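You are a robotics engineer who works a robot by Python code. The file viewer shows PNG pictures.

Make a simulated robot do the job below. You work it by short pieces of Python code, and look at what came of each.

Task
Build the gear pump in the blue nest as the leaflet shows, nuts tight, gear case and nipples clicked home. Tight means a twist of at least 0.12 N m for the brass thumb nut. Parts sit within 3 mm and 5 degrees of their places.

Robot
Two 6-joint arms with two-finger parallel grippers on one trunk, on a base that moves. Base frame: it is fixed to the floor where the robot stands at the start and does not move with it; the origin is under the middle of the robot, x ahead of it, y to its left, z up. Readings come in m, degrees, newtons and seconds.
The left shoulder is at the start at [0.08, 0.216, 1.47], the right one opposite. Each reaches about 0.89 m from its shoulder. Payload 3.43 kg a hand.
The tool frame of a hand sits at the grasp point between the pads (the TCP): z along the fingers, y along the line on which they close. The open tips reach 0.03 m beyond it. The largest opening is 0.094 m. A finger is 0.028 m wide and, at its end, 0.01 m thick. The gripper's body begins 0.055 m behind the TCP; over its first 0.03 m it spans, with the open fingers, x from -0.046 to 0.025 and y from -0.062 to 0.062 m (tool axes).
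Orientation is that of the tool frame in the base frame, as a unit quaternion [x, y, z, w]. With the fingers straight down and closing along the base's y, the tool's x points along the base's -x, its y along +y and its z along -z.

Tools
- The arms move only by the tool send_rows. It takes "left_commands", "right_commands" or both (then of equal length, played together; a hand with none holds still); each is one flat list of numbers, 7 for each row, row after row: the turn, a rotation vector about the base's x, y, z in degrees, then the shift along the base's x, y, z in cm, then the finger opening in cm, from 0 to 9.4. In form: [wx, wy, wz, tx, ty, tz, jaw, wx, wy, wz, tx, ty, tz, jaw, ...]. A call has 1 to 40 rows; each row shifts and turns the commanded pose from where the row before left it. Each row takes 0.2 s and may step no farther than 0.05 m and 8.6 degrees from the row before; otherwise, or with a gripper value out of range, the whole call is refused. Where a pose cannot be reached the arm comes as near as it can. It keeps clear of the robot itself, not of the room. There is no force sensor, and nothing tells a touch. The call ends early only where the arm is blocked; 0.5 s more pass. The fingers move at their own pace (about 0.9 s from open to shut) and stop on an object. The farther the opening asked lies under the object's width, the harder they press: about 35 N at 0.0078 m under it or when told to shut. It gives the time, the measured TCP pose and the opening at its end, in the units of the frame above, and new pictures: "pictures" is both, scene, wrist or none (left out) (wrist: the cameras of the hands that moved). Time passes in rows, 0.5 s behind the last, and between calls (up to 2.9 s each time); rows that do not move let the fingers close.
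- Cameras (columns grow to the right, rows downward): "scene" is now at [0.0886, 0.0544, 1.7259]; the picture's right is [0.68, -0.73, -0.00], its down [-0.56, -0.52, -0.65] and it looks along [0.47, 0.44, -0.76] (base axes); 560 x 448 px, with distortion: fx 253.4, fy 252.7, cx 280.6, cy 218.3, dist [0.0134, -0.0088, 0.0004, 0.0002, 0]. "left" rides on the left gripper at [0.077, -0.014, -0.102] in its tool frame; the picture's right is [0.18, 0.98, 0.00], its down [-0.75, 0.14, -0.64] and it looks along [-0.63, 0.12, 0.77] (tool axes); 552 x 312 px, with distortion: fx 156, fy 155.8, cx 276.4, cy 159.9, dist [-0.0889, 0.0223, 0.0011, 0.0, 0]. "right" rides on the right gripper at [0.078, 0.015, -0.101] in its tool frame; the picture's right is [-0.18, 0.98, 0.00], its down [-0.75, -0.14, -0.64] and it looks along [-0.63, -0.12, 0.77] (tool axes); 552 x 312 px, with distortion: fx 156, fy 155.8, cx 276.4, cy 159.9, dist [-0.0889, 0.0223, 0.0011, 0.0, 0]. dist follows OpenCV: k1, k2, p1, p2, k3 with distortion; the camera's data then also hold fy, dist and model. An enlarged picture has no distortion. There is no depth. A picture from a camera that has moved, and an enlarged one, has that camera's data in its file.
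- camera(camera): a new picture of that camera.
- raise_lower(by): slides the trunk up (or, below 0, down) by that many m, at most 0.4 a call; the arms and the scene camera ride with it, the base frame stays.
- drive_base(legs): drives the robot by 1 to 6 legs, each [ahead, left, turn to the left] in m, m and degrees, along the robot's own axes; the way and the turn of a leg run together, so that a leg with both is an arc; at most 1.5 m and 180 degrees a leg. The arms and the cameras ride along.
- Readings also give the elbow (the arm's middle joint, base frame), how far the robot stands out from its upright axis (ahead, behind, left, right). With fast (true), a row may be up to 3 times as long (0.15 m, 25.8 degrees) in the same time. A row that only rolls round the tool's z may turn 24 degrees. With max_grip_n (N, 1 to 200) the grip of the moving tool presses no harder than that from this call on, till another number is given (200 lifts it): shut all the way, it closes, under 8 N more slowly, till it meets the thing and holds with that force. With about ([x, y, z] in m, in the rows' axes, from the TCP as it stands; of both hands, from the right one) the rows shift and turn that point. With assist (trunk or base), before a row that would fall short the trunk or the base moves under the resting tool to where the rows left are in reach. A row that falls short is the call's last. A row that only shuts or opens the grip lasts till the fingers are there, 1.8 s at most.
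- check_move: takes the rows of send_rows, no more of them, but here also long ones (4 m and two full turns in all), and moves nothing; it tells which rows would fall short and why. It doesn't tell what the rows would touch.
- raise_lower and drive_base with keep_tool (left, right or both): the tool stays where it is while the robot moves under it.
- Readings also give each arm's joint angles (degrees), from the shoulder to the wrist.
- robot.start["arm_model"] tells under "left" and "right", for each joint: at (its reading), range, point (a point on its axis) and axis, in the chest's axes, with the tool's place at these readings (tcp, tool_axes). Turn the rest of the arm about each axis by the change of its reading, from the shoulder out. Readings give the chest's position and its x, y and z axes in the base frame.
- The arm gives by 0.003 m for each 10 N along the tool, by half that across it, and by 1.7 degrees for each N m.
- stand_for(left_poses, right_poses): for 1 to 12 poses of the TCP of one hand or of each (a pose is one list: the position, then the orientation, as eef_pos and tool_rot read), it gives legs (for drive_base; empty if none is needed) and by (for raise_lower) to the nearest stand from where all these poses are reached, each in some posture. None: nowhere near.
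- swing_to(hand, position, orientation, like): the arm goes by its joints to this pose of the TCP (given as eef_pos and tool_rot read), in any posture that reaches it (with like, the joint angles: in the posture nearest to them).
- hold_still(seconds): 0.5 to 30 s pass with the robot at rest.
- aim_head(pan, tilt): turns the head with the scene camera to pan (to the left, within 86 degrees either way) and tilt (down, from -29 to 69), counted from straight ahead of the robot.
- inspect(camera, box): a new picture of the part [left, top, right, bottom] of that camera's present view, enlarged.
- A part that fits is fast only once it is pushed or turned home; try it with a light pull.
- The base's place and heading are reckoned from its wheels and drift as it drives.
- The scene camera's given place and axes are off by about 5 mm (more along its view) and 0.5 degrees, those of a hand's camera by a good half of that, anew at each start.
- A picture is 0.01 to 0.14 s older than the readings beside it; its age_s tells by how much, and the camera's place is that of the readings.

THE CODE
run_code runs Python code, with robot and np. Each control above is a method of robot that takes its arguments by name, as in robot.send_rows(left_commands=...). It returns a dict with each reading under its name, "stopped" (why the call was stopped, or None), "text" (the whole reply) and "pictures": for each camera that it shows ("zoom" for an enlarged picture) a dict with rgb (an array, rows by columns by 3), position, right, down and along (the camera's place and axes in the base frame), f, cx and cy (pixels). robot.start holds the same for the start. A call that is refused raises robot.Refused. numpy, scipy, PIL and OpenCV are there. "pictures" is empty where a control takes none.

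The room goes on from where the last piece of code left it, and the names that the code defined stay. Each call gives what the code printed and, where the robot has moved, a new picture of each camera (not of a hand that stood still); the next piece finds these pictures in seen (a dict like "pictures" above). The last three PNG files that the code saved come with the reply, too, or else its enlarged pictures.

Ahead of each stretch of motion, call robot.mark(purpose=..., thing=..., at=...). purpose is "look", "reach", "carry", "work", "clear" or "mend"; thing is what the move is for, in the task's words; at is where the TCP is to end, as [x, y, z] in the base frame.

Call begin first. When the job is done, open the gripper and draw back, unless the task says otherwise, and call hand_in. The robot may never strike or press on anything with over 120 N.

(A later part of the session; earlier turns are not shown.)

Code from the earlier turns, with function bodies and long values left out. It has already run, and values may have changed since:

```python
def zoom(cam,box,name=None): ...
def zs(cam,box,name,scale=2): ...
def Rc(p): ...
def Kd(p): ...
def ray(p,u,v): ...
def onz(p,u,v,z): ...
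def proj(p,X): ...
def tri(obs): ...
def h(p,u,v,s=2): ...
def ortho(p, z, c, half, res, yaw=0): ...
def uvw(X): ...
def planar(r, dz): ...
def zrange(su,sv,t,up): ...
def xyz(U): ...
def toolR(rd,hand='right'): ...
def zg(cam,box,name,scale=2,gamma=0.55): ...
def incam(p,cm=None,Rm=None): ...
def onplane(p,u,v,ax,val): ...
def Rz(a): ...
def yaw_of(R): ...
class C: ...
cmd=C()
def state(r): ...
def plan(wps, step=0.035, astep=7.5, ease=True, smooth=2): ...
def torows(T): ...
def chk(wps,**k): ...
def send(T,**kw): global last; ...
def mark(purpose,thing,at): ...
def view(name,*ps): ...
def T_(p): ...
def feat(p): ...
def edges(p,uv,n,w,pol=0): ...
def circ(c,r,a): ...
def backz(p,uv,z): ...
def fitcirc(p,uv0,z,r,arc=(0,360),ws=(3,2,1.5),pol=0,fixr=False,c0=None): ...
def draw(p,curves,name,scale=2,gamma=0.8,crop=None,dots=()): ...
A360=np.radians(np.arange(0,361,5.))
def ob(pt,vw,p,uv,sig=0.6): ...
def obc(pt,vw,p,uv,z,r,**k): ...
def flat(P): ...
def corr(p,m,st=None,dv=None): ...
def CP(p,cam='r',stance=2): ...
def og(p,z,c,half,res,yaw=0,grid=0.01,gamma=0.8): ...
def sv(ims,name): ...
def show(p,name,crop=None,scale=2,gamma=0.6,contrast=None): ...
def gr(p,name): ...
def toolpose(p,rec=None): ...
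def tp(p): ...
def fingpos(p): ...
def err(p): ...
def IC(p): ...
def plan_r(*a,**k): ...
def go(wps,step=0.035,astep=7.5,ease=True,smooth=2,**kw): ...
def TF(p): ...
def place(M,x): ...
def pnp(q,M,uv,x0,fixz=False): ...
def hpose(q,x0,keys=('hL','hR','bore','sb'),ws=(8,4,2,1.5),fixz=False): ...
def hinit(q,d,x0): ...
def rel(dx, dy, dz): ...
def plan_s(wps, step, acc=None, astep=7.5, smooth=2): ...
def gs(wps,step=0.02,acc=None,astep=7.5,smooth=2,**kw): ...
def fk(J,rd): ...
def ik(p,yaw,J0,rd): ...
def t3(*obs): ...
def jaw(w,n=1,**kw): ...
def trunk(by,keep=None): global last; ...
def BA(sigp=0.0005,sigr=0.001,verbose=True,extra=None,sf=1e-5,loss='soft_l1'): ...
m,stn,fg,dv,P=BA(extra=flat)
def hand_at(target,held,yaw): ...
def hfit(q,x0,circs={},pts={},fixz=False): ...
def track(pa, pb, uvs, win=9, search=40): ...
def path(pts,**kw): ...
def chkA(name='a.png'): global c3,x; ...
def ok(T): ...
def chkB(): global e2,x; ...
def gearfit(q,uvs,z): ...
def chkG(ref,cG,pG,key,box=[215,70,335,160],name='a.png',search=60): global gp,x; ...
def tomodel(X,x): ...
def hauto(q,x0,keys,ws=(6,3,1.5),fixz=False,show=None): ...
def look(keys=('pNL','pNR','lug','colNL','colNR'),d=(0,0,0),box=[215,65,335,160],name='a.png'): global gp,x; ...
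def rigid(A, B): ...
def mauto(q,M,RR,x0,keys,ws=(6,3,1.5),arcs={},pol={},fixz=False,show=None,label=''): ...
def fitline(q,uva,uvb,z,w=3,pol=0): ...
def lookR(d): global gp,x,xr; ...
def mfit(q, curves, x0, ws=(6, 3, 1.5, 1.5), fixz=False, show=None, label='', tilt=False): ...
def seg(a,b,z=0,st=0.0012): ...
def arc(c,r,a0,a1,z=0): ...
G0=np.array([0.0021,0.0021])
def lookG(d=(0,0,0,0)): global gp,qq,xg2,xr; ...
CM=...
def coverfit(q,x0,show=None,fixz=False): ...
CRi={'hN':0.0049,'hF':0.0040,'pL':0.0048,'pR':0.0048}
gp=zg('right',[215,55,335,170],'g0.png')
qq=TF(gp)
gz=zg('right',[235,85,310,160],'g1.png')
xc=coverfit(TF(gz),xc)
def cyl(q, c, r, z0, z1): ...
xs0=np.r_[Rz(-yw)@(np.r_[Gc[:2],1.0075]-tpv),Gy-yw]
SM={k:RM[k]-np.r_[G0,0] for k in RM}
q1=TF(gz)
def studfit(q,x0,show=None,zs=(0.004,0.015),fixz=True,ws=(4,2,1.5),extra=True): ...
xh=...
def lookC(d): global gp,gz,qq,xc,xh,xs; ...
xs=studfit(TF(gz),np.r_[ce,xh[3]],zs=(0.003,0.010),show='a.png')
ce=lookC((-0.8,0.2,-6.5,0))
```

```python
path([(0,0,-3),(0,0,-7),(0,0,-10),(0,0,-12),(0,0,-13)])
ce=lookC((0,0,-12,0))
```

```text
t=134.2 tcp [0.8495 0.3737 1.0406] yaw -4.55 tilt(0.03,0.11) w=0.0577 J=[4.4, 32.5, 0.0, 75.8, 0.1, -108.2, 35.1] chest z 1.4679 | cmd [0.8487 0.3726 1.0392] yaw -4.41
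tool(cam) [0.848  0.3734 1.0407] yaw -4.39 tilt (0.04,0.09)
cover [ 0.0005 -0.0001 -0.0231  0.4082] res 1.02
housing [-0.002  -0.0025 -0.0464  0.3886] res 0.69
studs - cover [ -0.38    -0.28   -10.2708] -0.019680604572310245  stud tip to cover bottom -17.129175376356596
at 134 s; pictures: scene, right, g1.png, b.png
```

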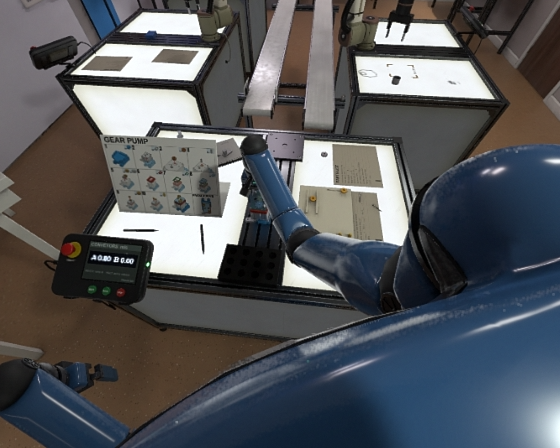

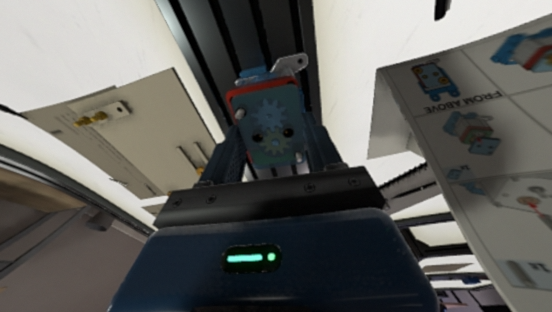

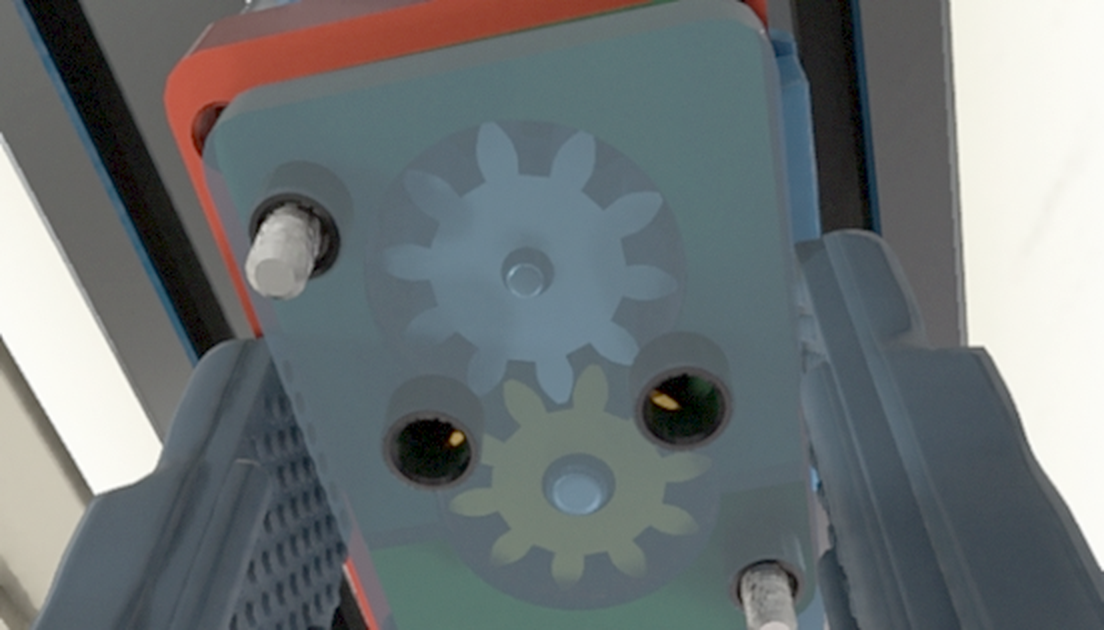

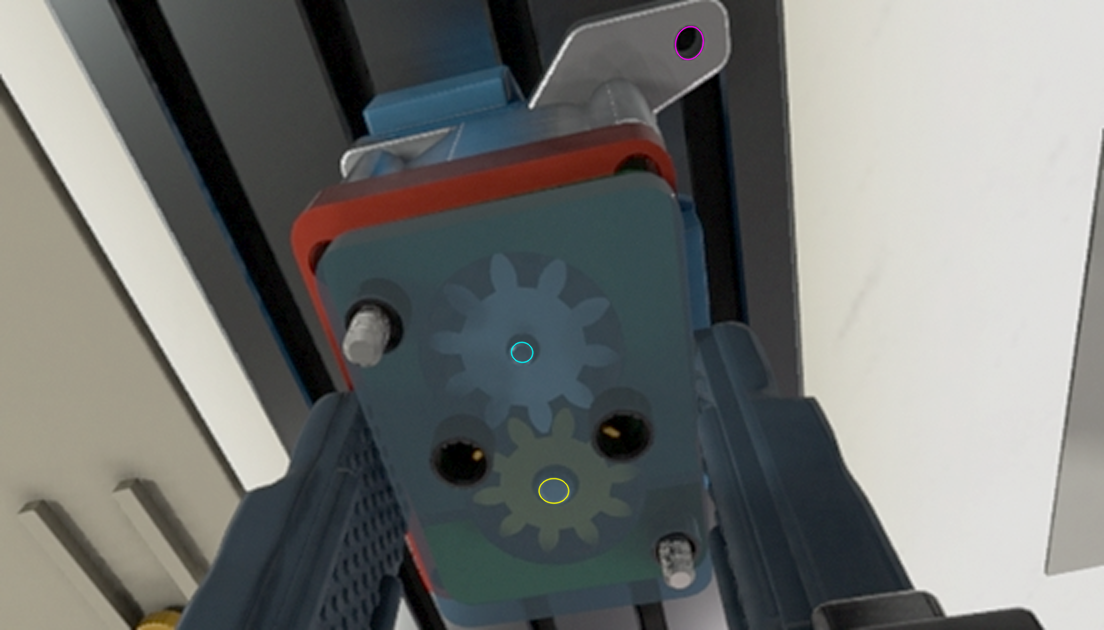

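```python
mark('clear','blue cover',[cmd.p[0],cmd.p[1],1.068])
jaw(7.2,max_grip_n=200)
gp=zoom('right',[215,55,335,170]); qq=TF(gp); print(tp(gp))
gz=zg('right',[235,90,315,175],'g1.png'); q1=TF(gz)
xcv=mauto(q1,CM,CRi,xc,('pL','pR'),ws=(2.5,2,1.5),pol={k:1 for k in CM},label='cover',fixz=True)
xh=hauto(qq,xh,('lug','st','shaft'),ws=(3,2,1.5))
lf=zg('scene',[160,170,225,220],'lf.png',gamma=0.8)
lf2=zg('right',[375,60,480,175],'lf2.png',gamma=0.6)
```

```text
t=135.3 tcp [0.8496 0.3751 1.0405] yaw -4.55 tilt(0.03,0.11) w=0.0726 J=[4.3, 32.3, 0.0, 76.0, 0.1, -108.1, 35.2] chest z 1.4679 | cmd [0.8487 0.3726 1.0392] yaw -4.41
tool(cam) [0.8485 0.3746 1.0393] yaw -4.42 tilt (0.12,0.16)
cover [ 0.0009 -0.0002 -0.0231 -0.2571] res 0.47
housing [-0.0016 -0.0026 -0.045   0.4035] res 0.64
at 135 s; pictures: scene, right, g1.png, lf.png, lf2.png
```

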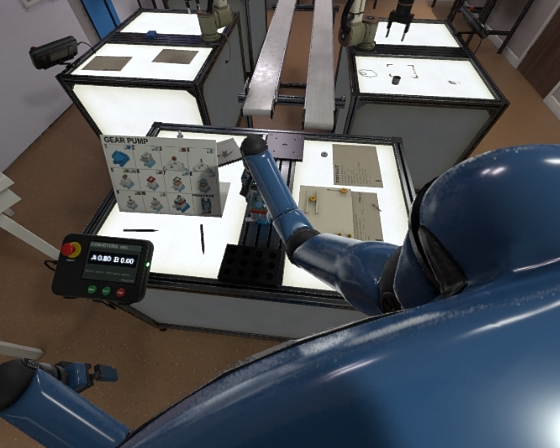

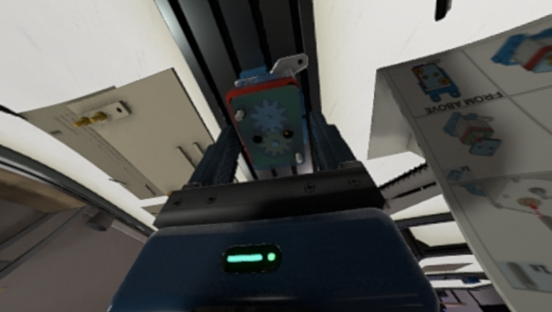

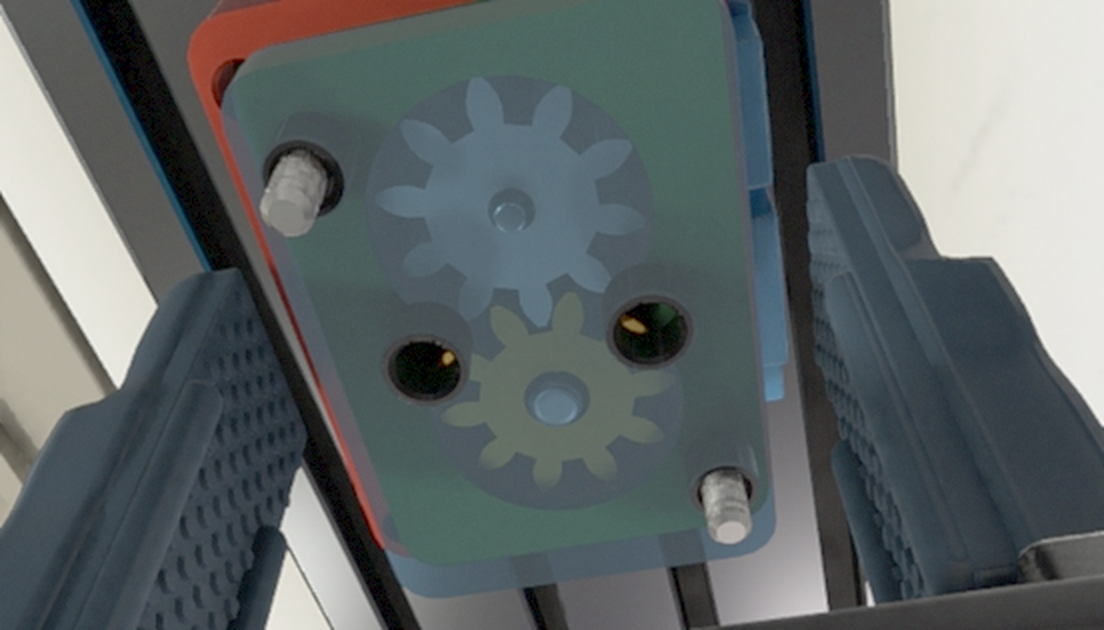

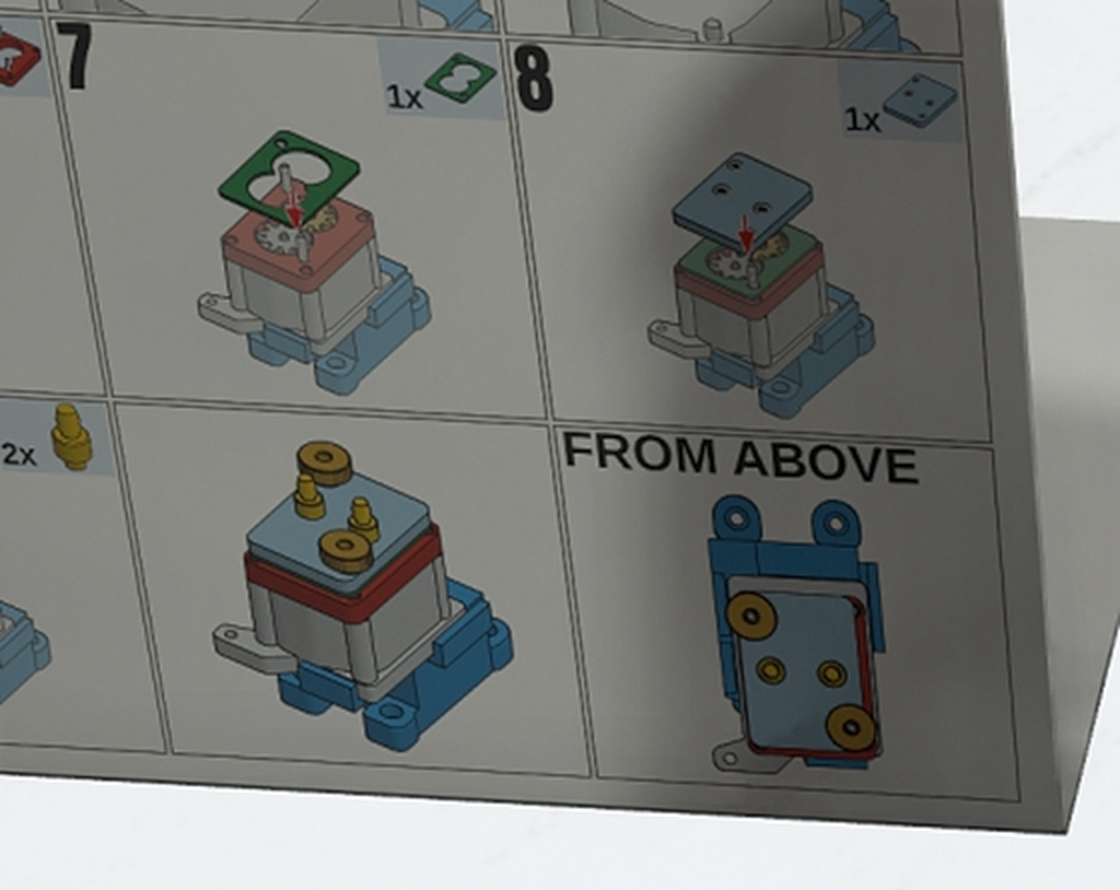

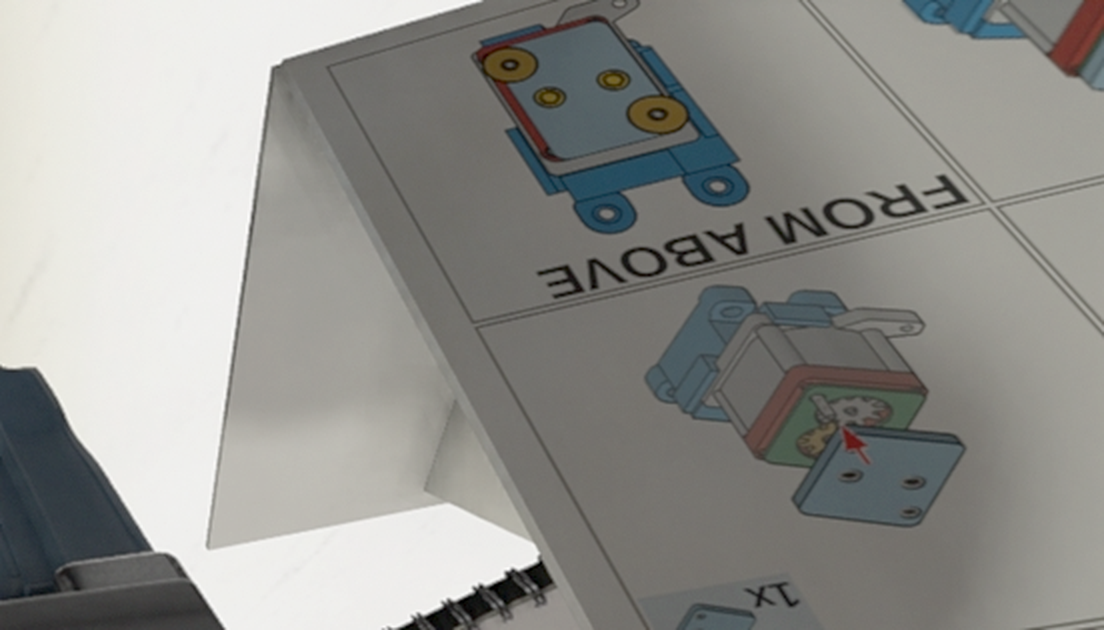

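```python
lf=zg('scene',[112,186,172,220],'lf.png',gamma=0.7)
ce=place(np.r_[G0,0.013],xh)[0]; xs=np.r_[ce,xh[3]]; print(xs)
st={}
for k,uv in(('sN',(290,212)),('sF',(731,528))):
    c=place(SM[k],xs)[0]
    for z in (c[2],c[2]+0.001,c[2]+0.002):
        f=fitcirc(q1,uv,z,0.0019,ws=(2,1.5,1.5)); print(k,'z',round(z*1000,1),f['c']*1000,'model',c*1000,f['r']*1000,f['res'])
for k in('pL','pR'):
    for z in (ce[2]+0.010,):
        c=place(CM[k],np.r_[ce[:2],z,xs[3]])[0]
        f=fitcirc(q1,None,z,0.0048,c0=c,ws=(3,2,1.5),pol=1); print(k,f['c']*1000,c*1000,f['r']*1000,f['res'])
s1=zg('right',[232,104,250,122],'s1.png'); s2=zg('right',[288,150,306,168],'s2.png')
```

```text
[ 0.0005 -0.0005 -0.032   0.4035]
sN z -12.6 [-26.8364 -22.6412 -12.6431] model [-27.3635 -22.6114 -12.6431] 2.0057432666845543 0.09635765252875782
sN z -11.6 [-27.2506 -22.2994 -11.6431] model [-27.3635 -22.6114 -12.6431] 1.9884894503238455 0.09804410128845016
sN z -10.6 [-27.6637 -21.9584 -10.6431] model [-27.3635 -22.6114 -12.6431] 1.9717195879700657 0.09866055171772455
sF z -12.6 [ 28.9616  21.6527 -12.6431] model [ 28.3267  21.5819 -12.6431] 2.047060599169151 0.0558655951516997
sF z -11.6 [ 28.0721  21.6172 -11.6431] model [ 28.3267  21.5819 -12.6431] 2.029634953308124 0.055874987724067106
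sF z -10.6 [ 27.1831  21.5808 -10.6431] model [ 28.3267  21.5819 -12.6431] 2.0127717901256603 0.05931428973590606
pL [  1.2721  14.8407 -22.0431] [  0.376   14.4849 -22.0431] 4.758312793411777 0.10024150395514903
pR [  1.4164 -15.3247 -22.0431] [  0.5873 -15.5144 -22.0431] 4.63832736990731 0.14471126676353901
at 135 s; pictures: lf.png, s1.png, s2.png
```

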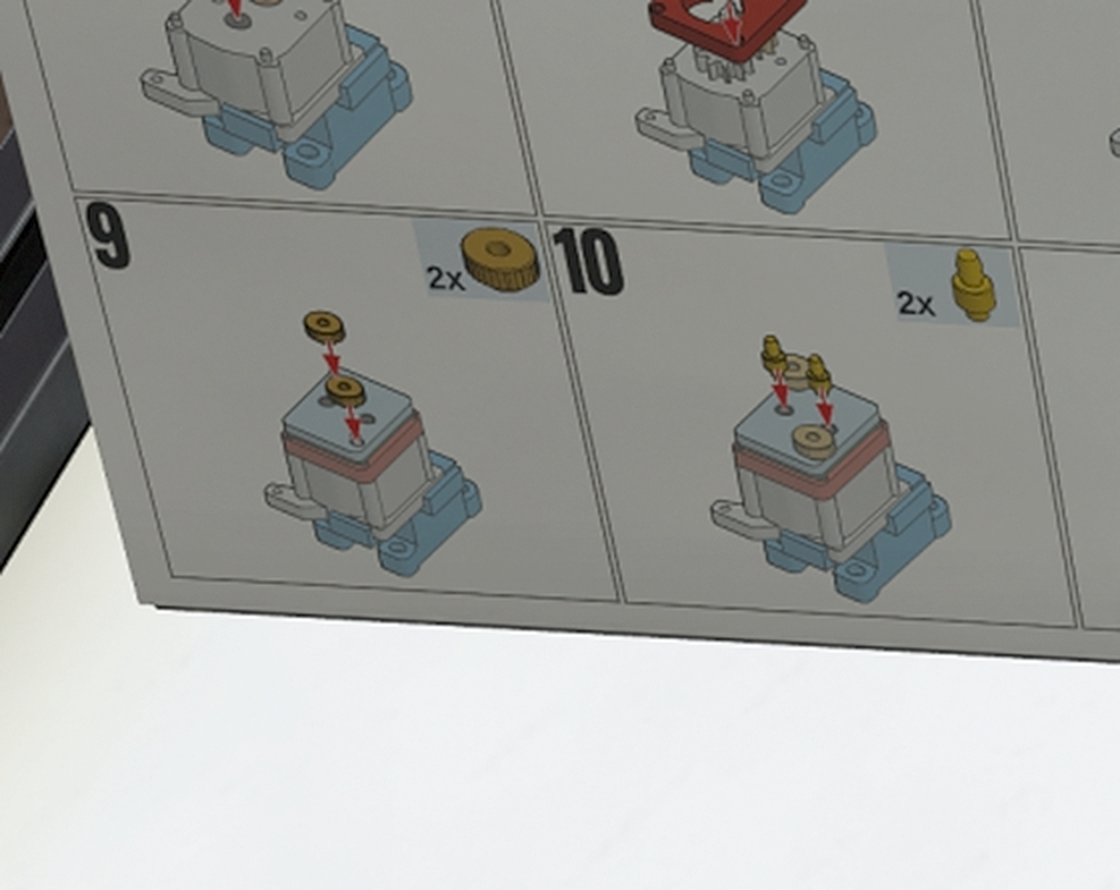

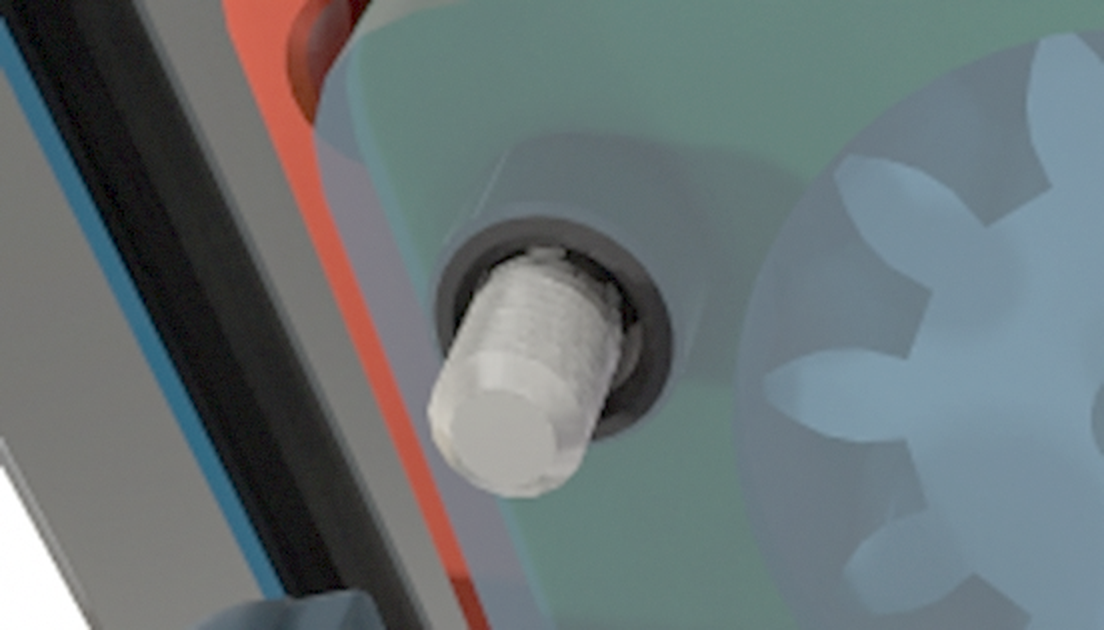

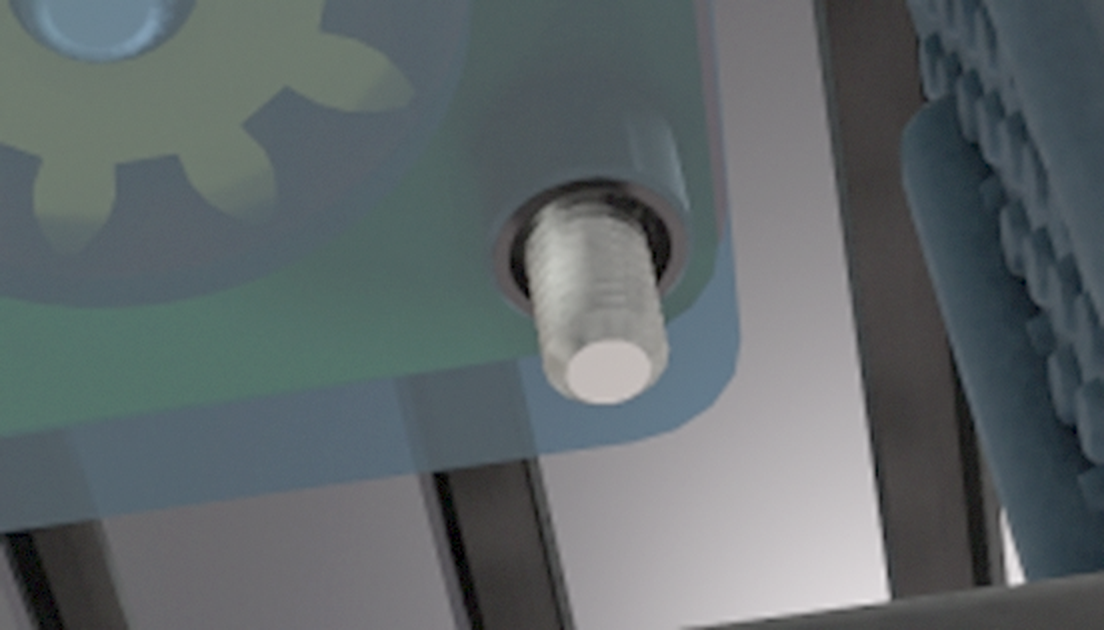

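```python
hp=np.array([0.8487,0.3732,1.0397]); 
SN=hp+Rz(-4.42)@np.array([-0.0270,-0.0225,-0.0121]); SF=hp+Rz(-4.42)@np.array([0.0285,0.0216,-0.0121]); print(SN,SF)
n1=np.array([0.9651,0.1737,0.904])
T=plan_s([(cmd.p[0],cmd.p[1],1.068,None,7.2),(0.875,0.31,1.066,20,6.0),(0.94,0.21,1.02,75,4.2),(n1[0]+0.0005,n1[1]-0.0005,0.991,90,4.2)],0.025,0.3)
print(len(T),ok(T)); print(np.round(T,4))
if ok(T):
    mark('reach','brass thumb nut',[n1[0],n1[1],0.927])
    send(T); trunk(-0.045)
    gp=zg('right',[235,85,315,150],'g0.png'); qq=TF(gp); print(tp(gp))
```

```text
[0.82   0.3528 1.0276] [0.8788 0.3925 1.0276]
17 True
[[ 0.8487  0.3726  1.0392 -4.409   7.2   ]
 [ 0.8487  0.3726  1.0467 -4.409   7.2   ]
 [ 0.8492  0.3716  1.0615 -3.9849  7.18  ]
 [ 0.856   0.3554  1.0674  2.3185  6.87  ]
 [ 0.864   0.3362  1.0668  9.8013  6.5   ]
 [ 0.8723  0.3182  1.0649 17.2841  6.16  ]
 [ 0.8808  0.3022  1.0611 24.7669  5.86  ]
 [ 0.8895  0.2878  1.0557 32.2497  5.6   ]
 [ 0.8983  0.2741  1.0495 39.7325  5.35  ]
 [ 0.9072  0.2605  1.0432 47.2153  5.11  ]
 [ 0.916   0.2469  1.037  54.6982  4.86  ]
 [ 0.9249  0.2333  1.0307 62.181   4.62  ]
 [ 0.9339  0.2194  1.024  69.6638  4.39  ]
 [ 0.9442  0.2041  1.0147 77.1466  4.23  ]
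 [ 0.9548  0.1887  1.0032 83.6932  4.2   ]
 [ 0.962   0.1784  0.9951 87.8977  4.2   ]
 [ 0.9656  0.1732  0.991  90.      4.2   ]]
t=139.1 tcp [0.9673 0.1754 0.9923] yaw 90.05 tilt(-0.13,-0.22) w=0.0426 J=[27.5, 41.5, 0.0, 51.0, -0.2, -92.6, -82.6] chest z 1.4679 | cmd [0.9656 0.1732 0.991 ] yaw 90.00
t=140.3 tcp [0.966  0.1743 0.948 ] yaw 90.05 tilt(-0.03,-0.16) w=0.0426 J=[27.5, 41.5, 0.0, 50.3, -0.2, -91.9, -82.5] chest z 1.4256 | cmd [0.9656 0.1732 0.9487] yaw 90.00
tool(cam) [0.9654 0.1752 0.9473] yaw 90.12 tilt (-0.06,-0.15)
at 140 s; pictures: scene, right, left, g0.png
```

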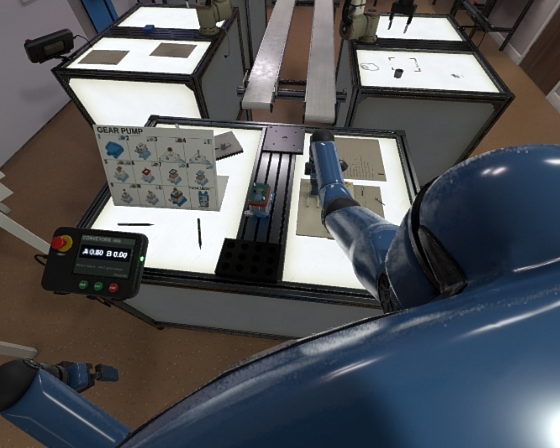

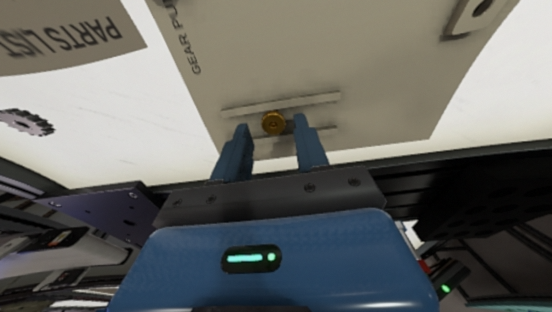

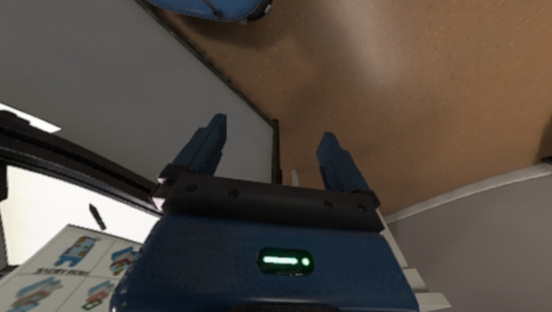

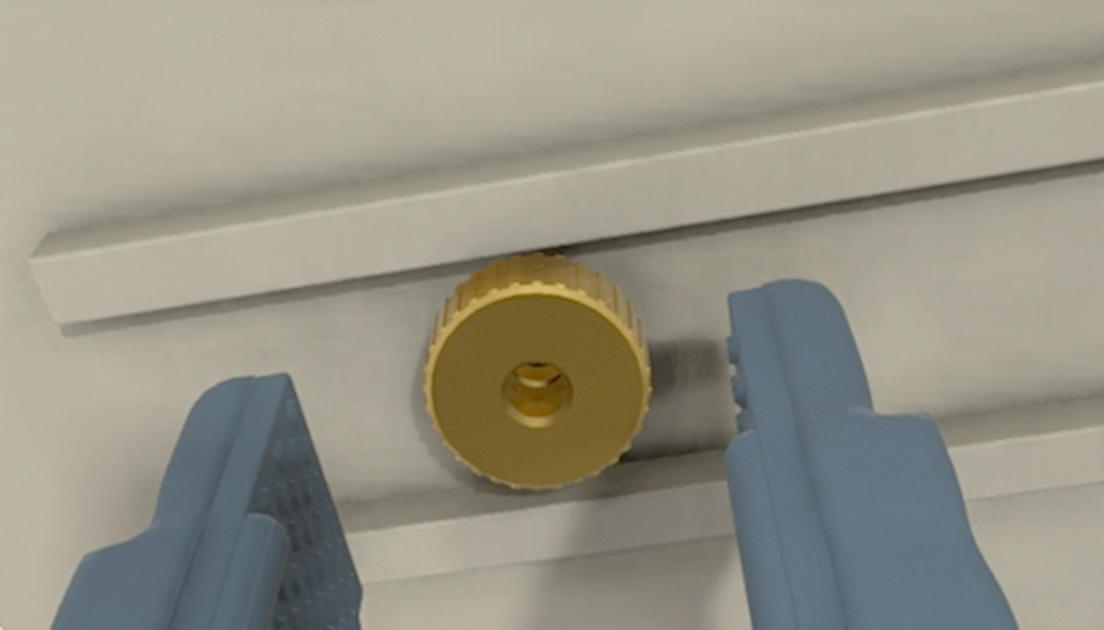

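```python
gz=zg('right',[255,107,293,140],'g1.png'); q1=TF(gz)
print(h(qq,538,390))
c0=onz(*h(qq,538,391),0.904-0.9473); print(c0)
for z in (0.904-0.9473,):
    for r0,pol in((0.004,0),(0.012,0),(0.013,0)):
        f=fitcirc(q1,None,z,r0,c0=c0,ws=(3,2,1.5),pol=pol); print(r0,f['c']*1000,f['r']*1000,f['res'])
# rails
for a,b in(((80,322),(420,268)),((100,255),(900,116)),((360,531),(700,480)),((380,578),(700,535))):
    X,ang,res=fitline(qq,a,b,0.896-0.9473); print(np.round(X*1000,1).tolist(),round(ang,1))
cv=[circ(np.r_[c0[:2],c0[2]-dz],0.013,A360) for dz in(0,0.008,0.010,0.014)]
draw(q1,cv,'a.png',gamma=.55)
print(fg)
```

```text
({'position': array([-0.0754,  0.0174,  0.1047]), 'right': array([0.1862, 0.9825, 0.004 ]), 'down': array([ 0.7496, -0.1447,  0.6459]), 'along': array([ 0.6352, -0.1173, -0.7634]), 'f': np.float64(729.5999896925059), 'cx': 282.7, 'cy': 360.6, 'age_s': 0.032, 'rgb': array([[[146, 139, 117],
        [146, 138, 117],
        [147, 139, 118],
        ...,
        [123, 116,  97],
        [125, 119,  99],
        [126, 119,  98]],

       [[147, 140, 117],
        [146, 139, 117],
        [146, 138, 118],
        ...,
        [121, 114,  94],
        [124, 117,  97],
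        [124, 117,  96]],

       [[147, 141, 118],
        [146, 139, 117],
        [146, 139, 117],
        ...,
        [124, 117,  97],
        [125, 118,  98],
        [127, 120,  98]],

       ...,

       [[133, 123, 105],
        [140, 130, 111],
        [144, 135, 114],
        ...,
        [132, 126, 106],
        [132, 126, 106],
        [131, 125, 105]],

       [[157, 149, 135],
        [140, 131, 115],
        [140, 131, 112],
        ...,
        [130, 124, 104],
        [132, 126, 106],
        [131, 124, 104]],

       [[214, 207, 195],
        [152, 144, 129],
        [136, 126, 108],
        ...,
        [132, 126, 106],
        [131, 124, 105],
        [131, 124, 105]]], shape=(315, 552, 3), dtype=uint8)}, 268.75, 194.75)
[-0.0003  0.0006 -0.0433]
0.004 [  0.009    0.3674 -43.3   ] 4.061881942441449 0.09135605191713982
0.012 [ -0.0203   0.3853 -43.3   ] 11.804537801167111 0.10181865827539072
0.013 [ -0.4418   0.5336 -43.3   ] 12.614291507649371 0.4674021543089379
[[-14.5, -49.6, -51.3], [-13.5, -10.1, -51.3]] 88.5
[[-22.3, -44.2, -51.3], [-20.1, 42.8, -51.3]] 88.6
[[18.6, -26.2, -51.3], [19.8, 16.9, -51.3]] 88.5
[[26.3, -25.7, -51.3], [27.6, 15.9, -51.3]] 88.3
[-0.      0.0136  0.03    0.001 ]
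at 140 s; pictures: g1.png, a.png
```

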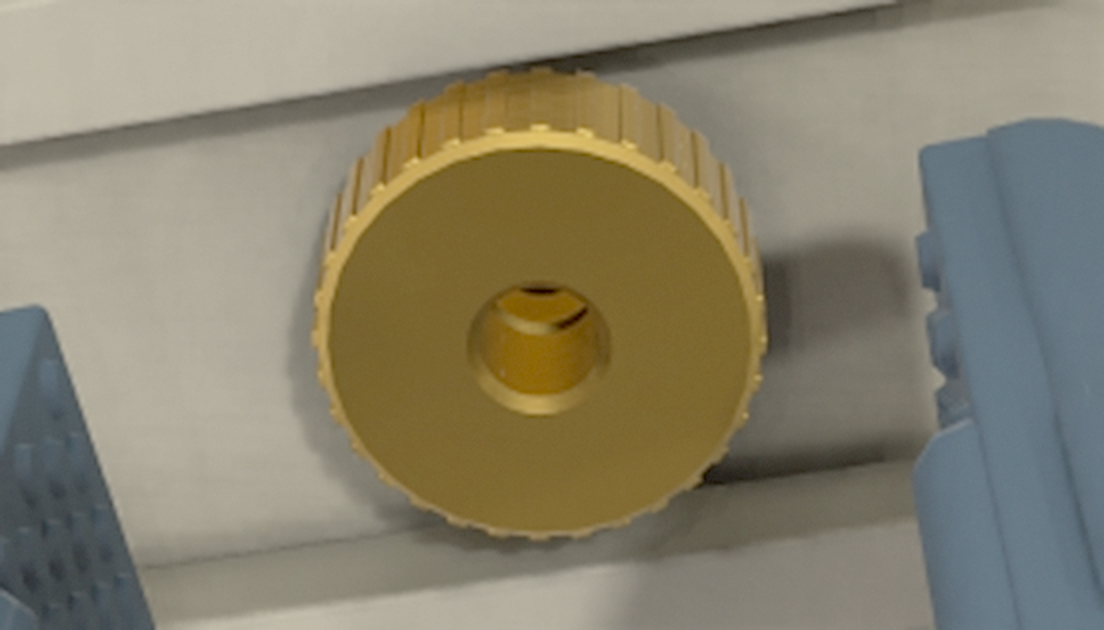

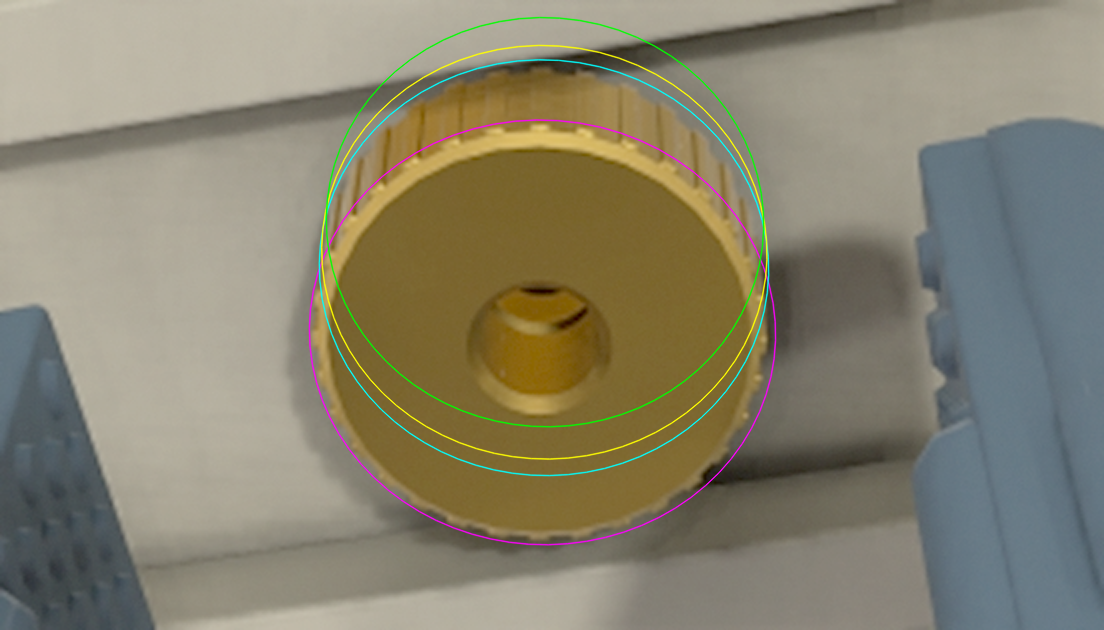

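```python
def nutfit(q,c0,z=None,show=None,ws=(4,2,1.5)):
    # top face rim (r 11.8) gives scale, so height; the hole's chamfer checks the centre
    c=np.array(c0,float)
    f=fitcirc(q,None,c[2],0.004,c0=c,ws=ws); c=f['c']
    g=fitcirc(q,None,c[2],0.0118,c0=c,ws=(2,1.5,1.5))
    s=0.0118/g['r']; cam=q['position']; c2=cam+(g['c']-cam)*s
    print('nut hole',f['c']*1000,'r %.2f'%(f['r']*1000),'rim',g['c']*1000,'r %.2f res %.2f'%(g['r']*1000,g['res']),'by scale',c2*1000)
    if show: draw(q,[circ(f['c'],f['r'],A360),circ(g['c'],g['r'],A360)],show,gamma=.55)
    return f['c'],g['c'],c2
path([(0,0.2,-6),(0,0.2,-14),(0,0.2,-19),(0,0.2,-21.2)])
gz=zg('right',[250,112,295,155],'g1.png'); q1=TF(gz); print(tp(gz))
zt=0.904-(cmd.p[2]+0.0002)
a,b,c2=nutfit(q1,[0,0,zt],show='a.png')
```

```text
t=141.4 tcp [0.9667 0.1749 0.9281] yaw 90.05 tilt(-0.13,-0.22) w=0.0426 J=[27.4, 42.5, 0.0, 44.8, -0.3, -87.5, -82.4] chest z 1.4269 | cmd [0.9654 0.1732 0.9275] yaw 90.00
tool(cam) [0.9662 0.1751 0.9268] yaw 90.06 tilt (-0.08,-0.22)
nut hole [ -0.3886   0.5333 -23.7   ] r 3.82 rim [ -0.4122   0.8998 -23.7   ] r 11.95 res 0.36 by scale [ -1.3377   1.1036 -22.1154]
at 141 s; pictures: scene, right, g1.png, a.png
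```

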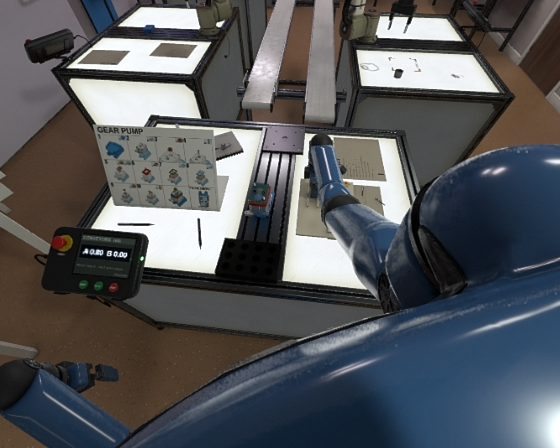

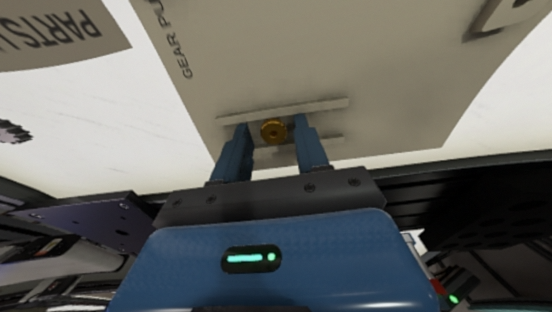

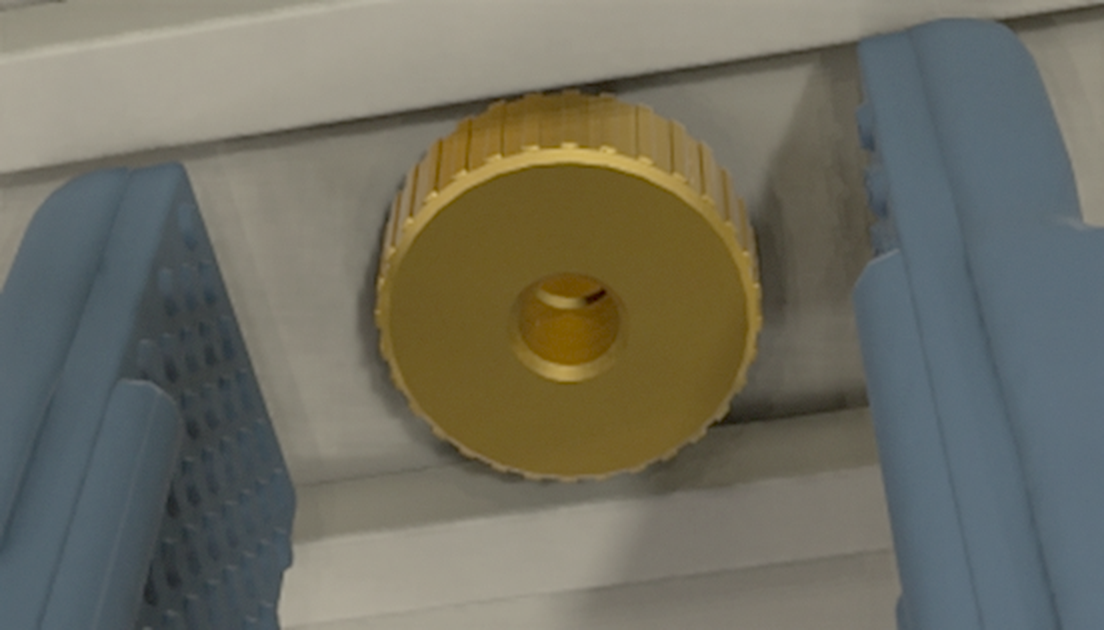

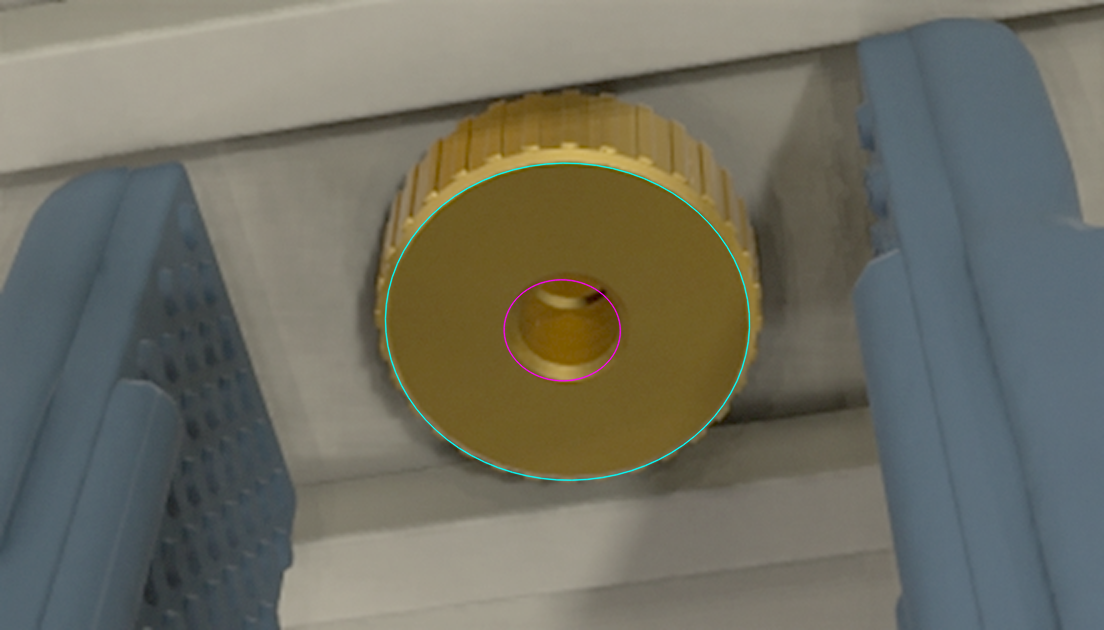

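```python
def nutfit(q,c0,show=None,ws=(5,3,1.5),arcs=(0,360)):
    c=np.array(c0,float)
    g=fitcirc(q,None,c[2],0.0118,c0=c,ws=ws,pol=1,arc=arcs)
    f=fitcirc(q,None,c[2],0.004,c0=g['c'],ws=(1.5,1.5),pol=-1,arc=[(-70,70),(150,210)])
    s=0.0118/g['r']; cam=q['position']; c2=cam+(g['c']-cam)*s
    print('nut hole',f['c']*1000,'r %.2f'%(f['r']*1000),'rim',g['c']*1000,'r %.2f res %.2f'%(g['r']*1000,g['res']),'by scale',c2*1000)
    if show: draw(q,[circ(f['c'],f['r'],A360),circ(g['c'],g['r'],A360)],show,gamma=.55)
    return g['c'],c2
a,c2=nutfit(q1,[-0.0005,0.001,-0.0235],show='a.png')
```

```text
nut hole [ -0.492    0.9986 -23.5   ] r 3.91 rim [ -0.7113   1.048  -23.5   ] r 11.75 res 0.13 by scale [ -0.4174   0.9836 -24.0043]
at 141 s; pictures: a.png
```

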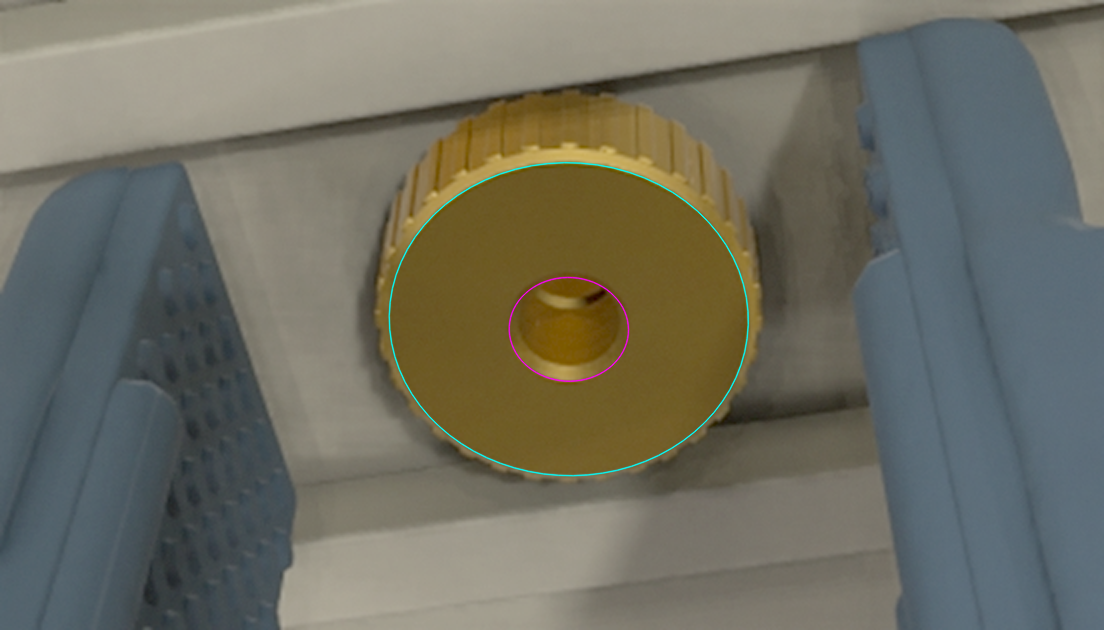

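```python
p1=rel(-0.0005,0.0004,-0.0005)
T=np.array([np.r_[cmd.p,cmd.yaw,cmd.jaw],np.r_[p1,cmd.yaw,cmd.jaw],np.r_[p1,cmd.yaw,0]])
send(T,max_grip_n=25)
gz=zg('right',[250,112,295,155],'g1.png'); q1=TF(gz); print(tp(gz))
a,c2=nutfit(q1,[-0.0002,0.0,-0.0232],show='a.png')
```

```text
t=143.7 tcp [0.9661 0.1767 0.9286] yaw 89.70 tilt(-0.13,-0.22) w=0.0238 J=[27.4, 42.3, 0.0, 45.2, -0.2, -87.7, -82.3] chest z 1.4268 | cmd [0.965  0.1727 0.927 ] yaw 90.00
tool(cam) [0.9649 0.1752 0.9283] yaw 89.97 tilt (-0.18,-0.08)
nut hole [ -0.4285   0.113  -23.2   ] r 3.92 rim [ -0.6396   0.1504 -23.2   ] r 11.72 res 0.15 by scale [ -0.1291   0.0325 -24.0734]
at 144 s; pictures: scene, right, g1.png, a.png
```

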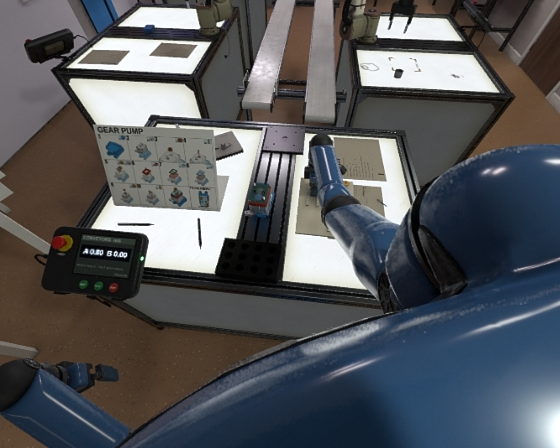

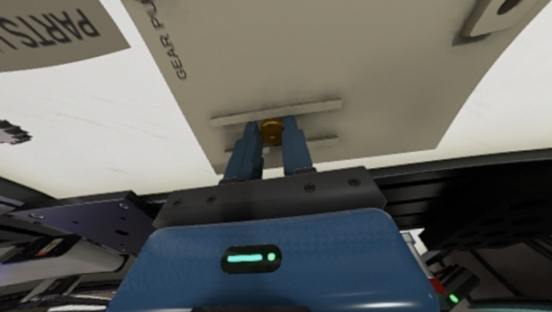

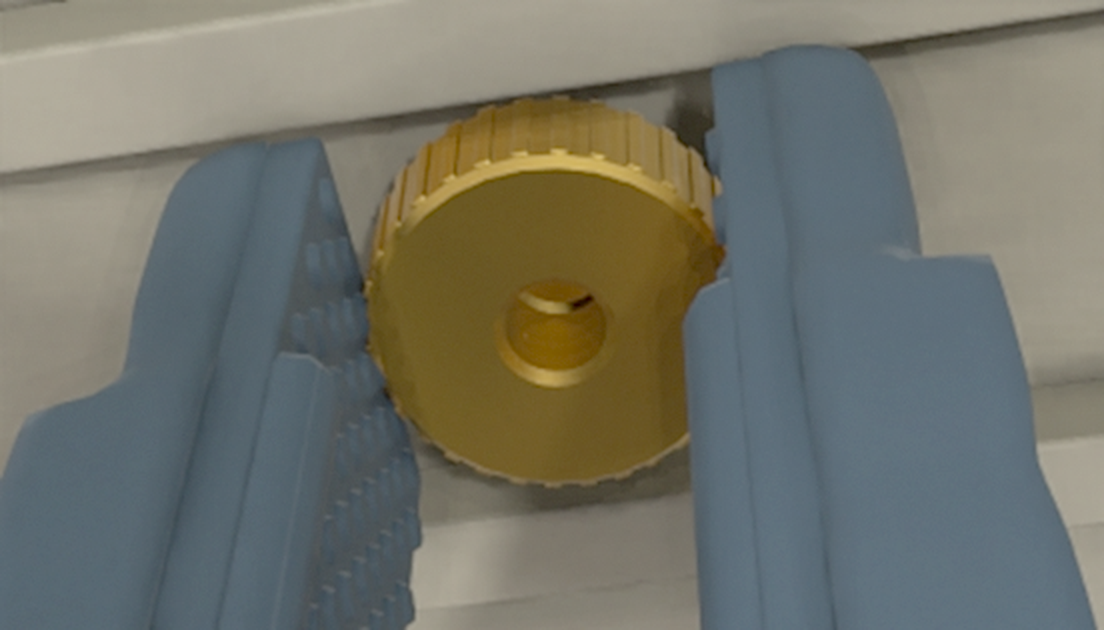

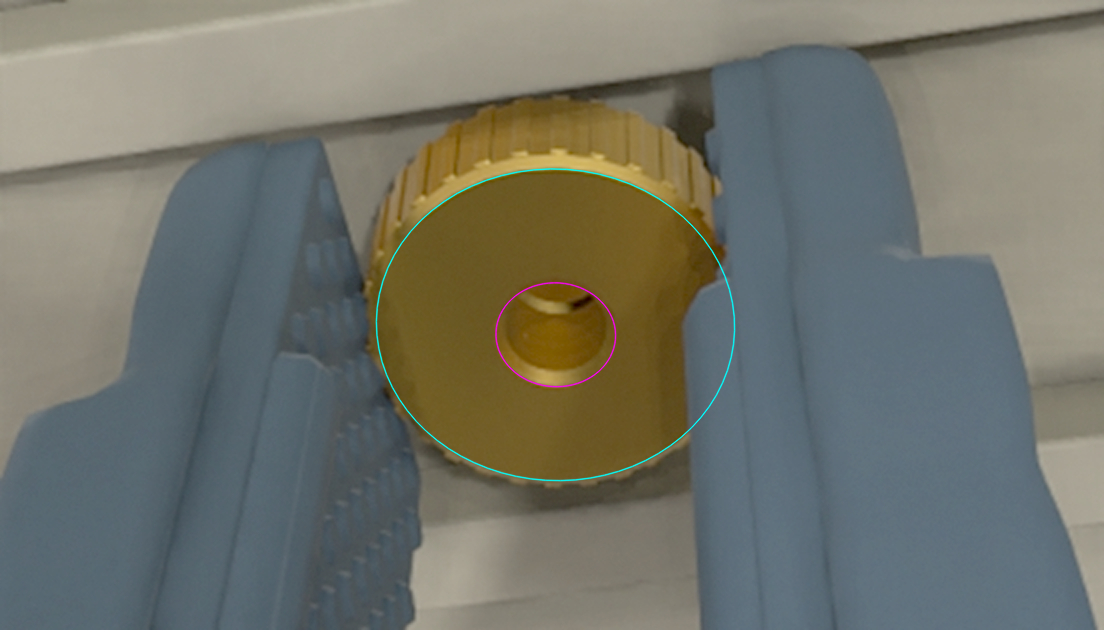

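```python
mark('carry','brass thumb nut',[SF[0],SF[1],1.06])
trunk(0.045)
gz=zg('right',[250,112,295,155],'g1.png'); q1=TF(gz); print(tp(gz))
a,c2=nutfit(q1,[-0.0002,0.0,-0.024],show='a.png')
T=plan_s([(0.958,0.19,1.02,100,None),(0.925,0.29,1.073,145,None),(SF[0],SF[1],1.078,194,None),(SF[0],SF[1],1.073,194,None)],0.025,0.25,astep=8)
print(len(T),ok(T)); print(np.round(T,4))
```

```text
t=144.9 tcp [0.967  0.1759 0.9703] yaw 89.70 tilt(-0.19,-0.12) w=0.0238 J=[27.5, 42.1, 0.0, 45.9, -0.2, -88.1, -82.4] chest z 1.4672 | cmd [0.965  0.1727 0.9674] yaw 90.00
tool(cam) [0.9661 0.1736 0.97  ] yaw 89.86 tilt (-0.14,-0.17)
nut hole [  0.0334  -0.0225 -24.    ] r 3.92 rim [  0.0218   0.0201 -24.    ] r 11.96 res 0.20 by scale [ -0.9944   0.2545 -22.2662]
18 True
[[  0.965    0.1727   0.9674  90.       0.    ]
 [  0.9642   0.1746   0.9733  91.1142   0.    ]
 [  0.9627   0.1785   0.985   93.3426   0.    ]
 [  0.9602   0.1846   1.0024  96.8066   0.    ]
 [  0.9553   0.1984   1.0221 103.6721   0.    ]
 [  0.9495   0.2158   1.0337 111.632    0.    ]
 [  0.9436   0.2335   1.0431 119.592    0.    ]
 [  0.9378   0.2512   1.0525 127.5519   0.    ]
 [  0.9319   0.2689   1.0617 135.5119   0.    ]
 [  0.9256   0.2863   1.0687 143.4718   0.    ]
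 [  0.9188   0.3034   1.0728 151.4318   0.    ]
 [  0.9114   0.3201   1.0745 159.3918   0.    ]
 [  0.9039   0.3368   1.0753 167.3517   0.    ]
 [  0.8964   0.3534   1.0761 175.3117   0.    ]
 [  0.8889   0.3701   1.0769 183.2716   0.    ]
 [  0.8833   0.3826   1.0775 189.2416   0.    ]
 [  0.8795   0.3909   1.0779 193.2216   0.    ]
 [  0.8788   0.3925   1.073  194.       0.    ]]
at 145 s; pictures: scene, right, left, g1.png, a.png
```

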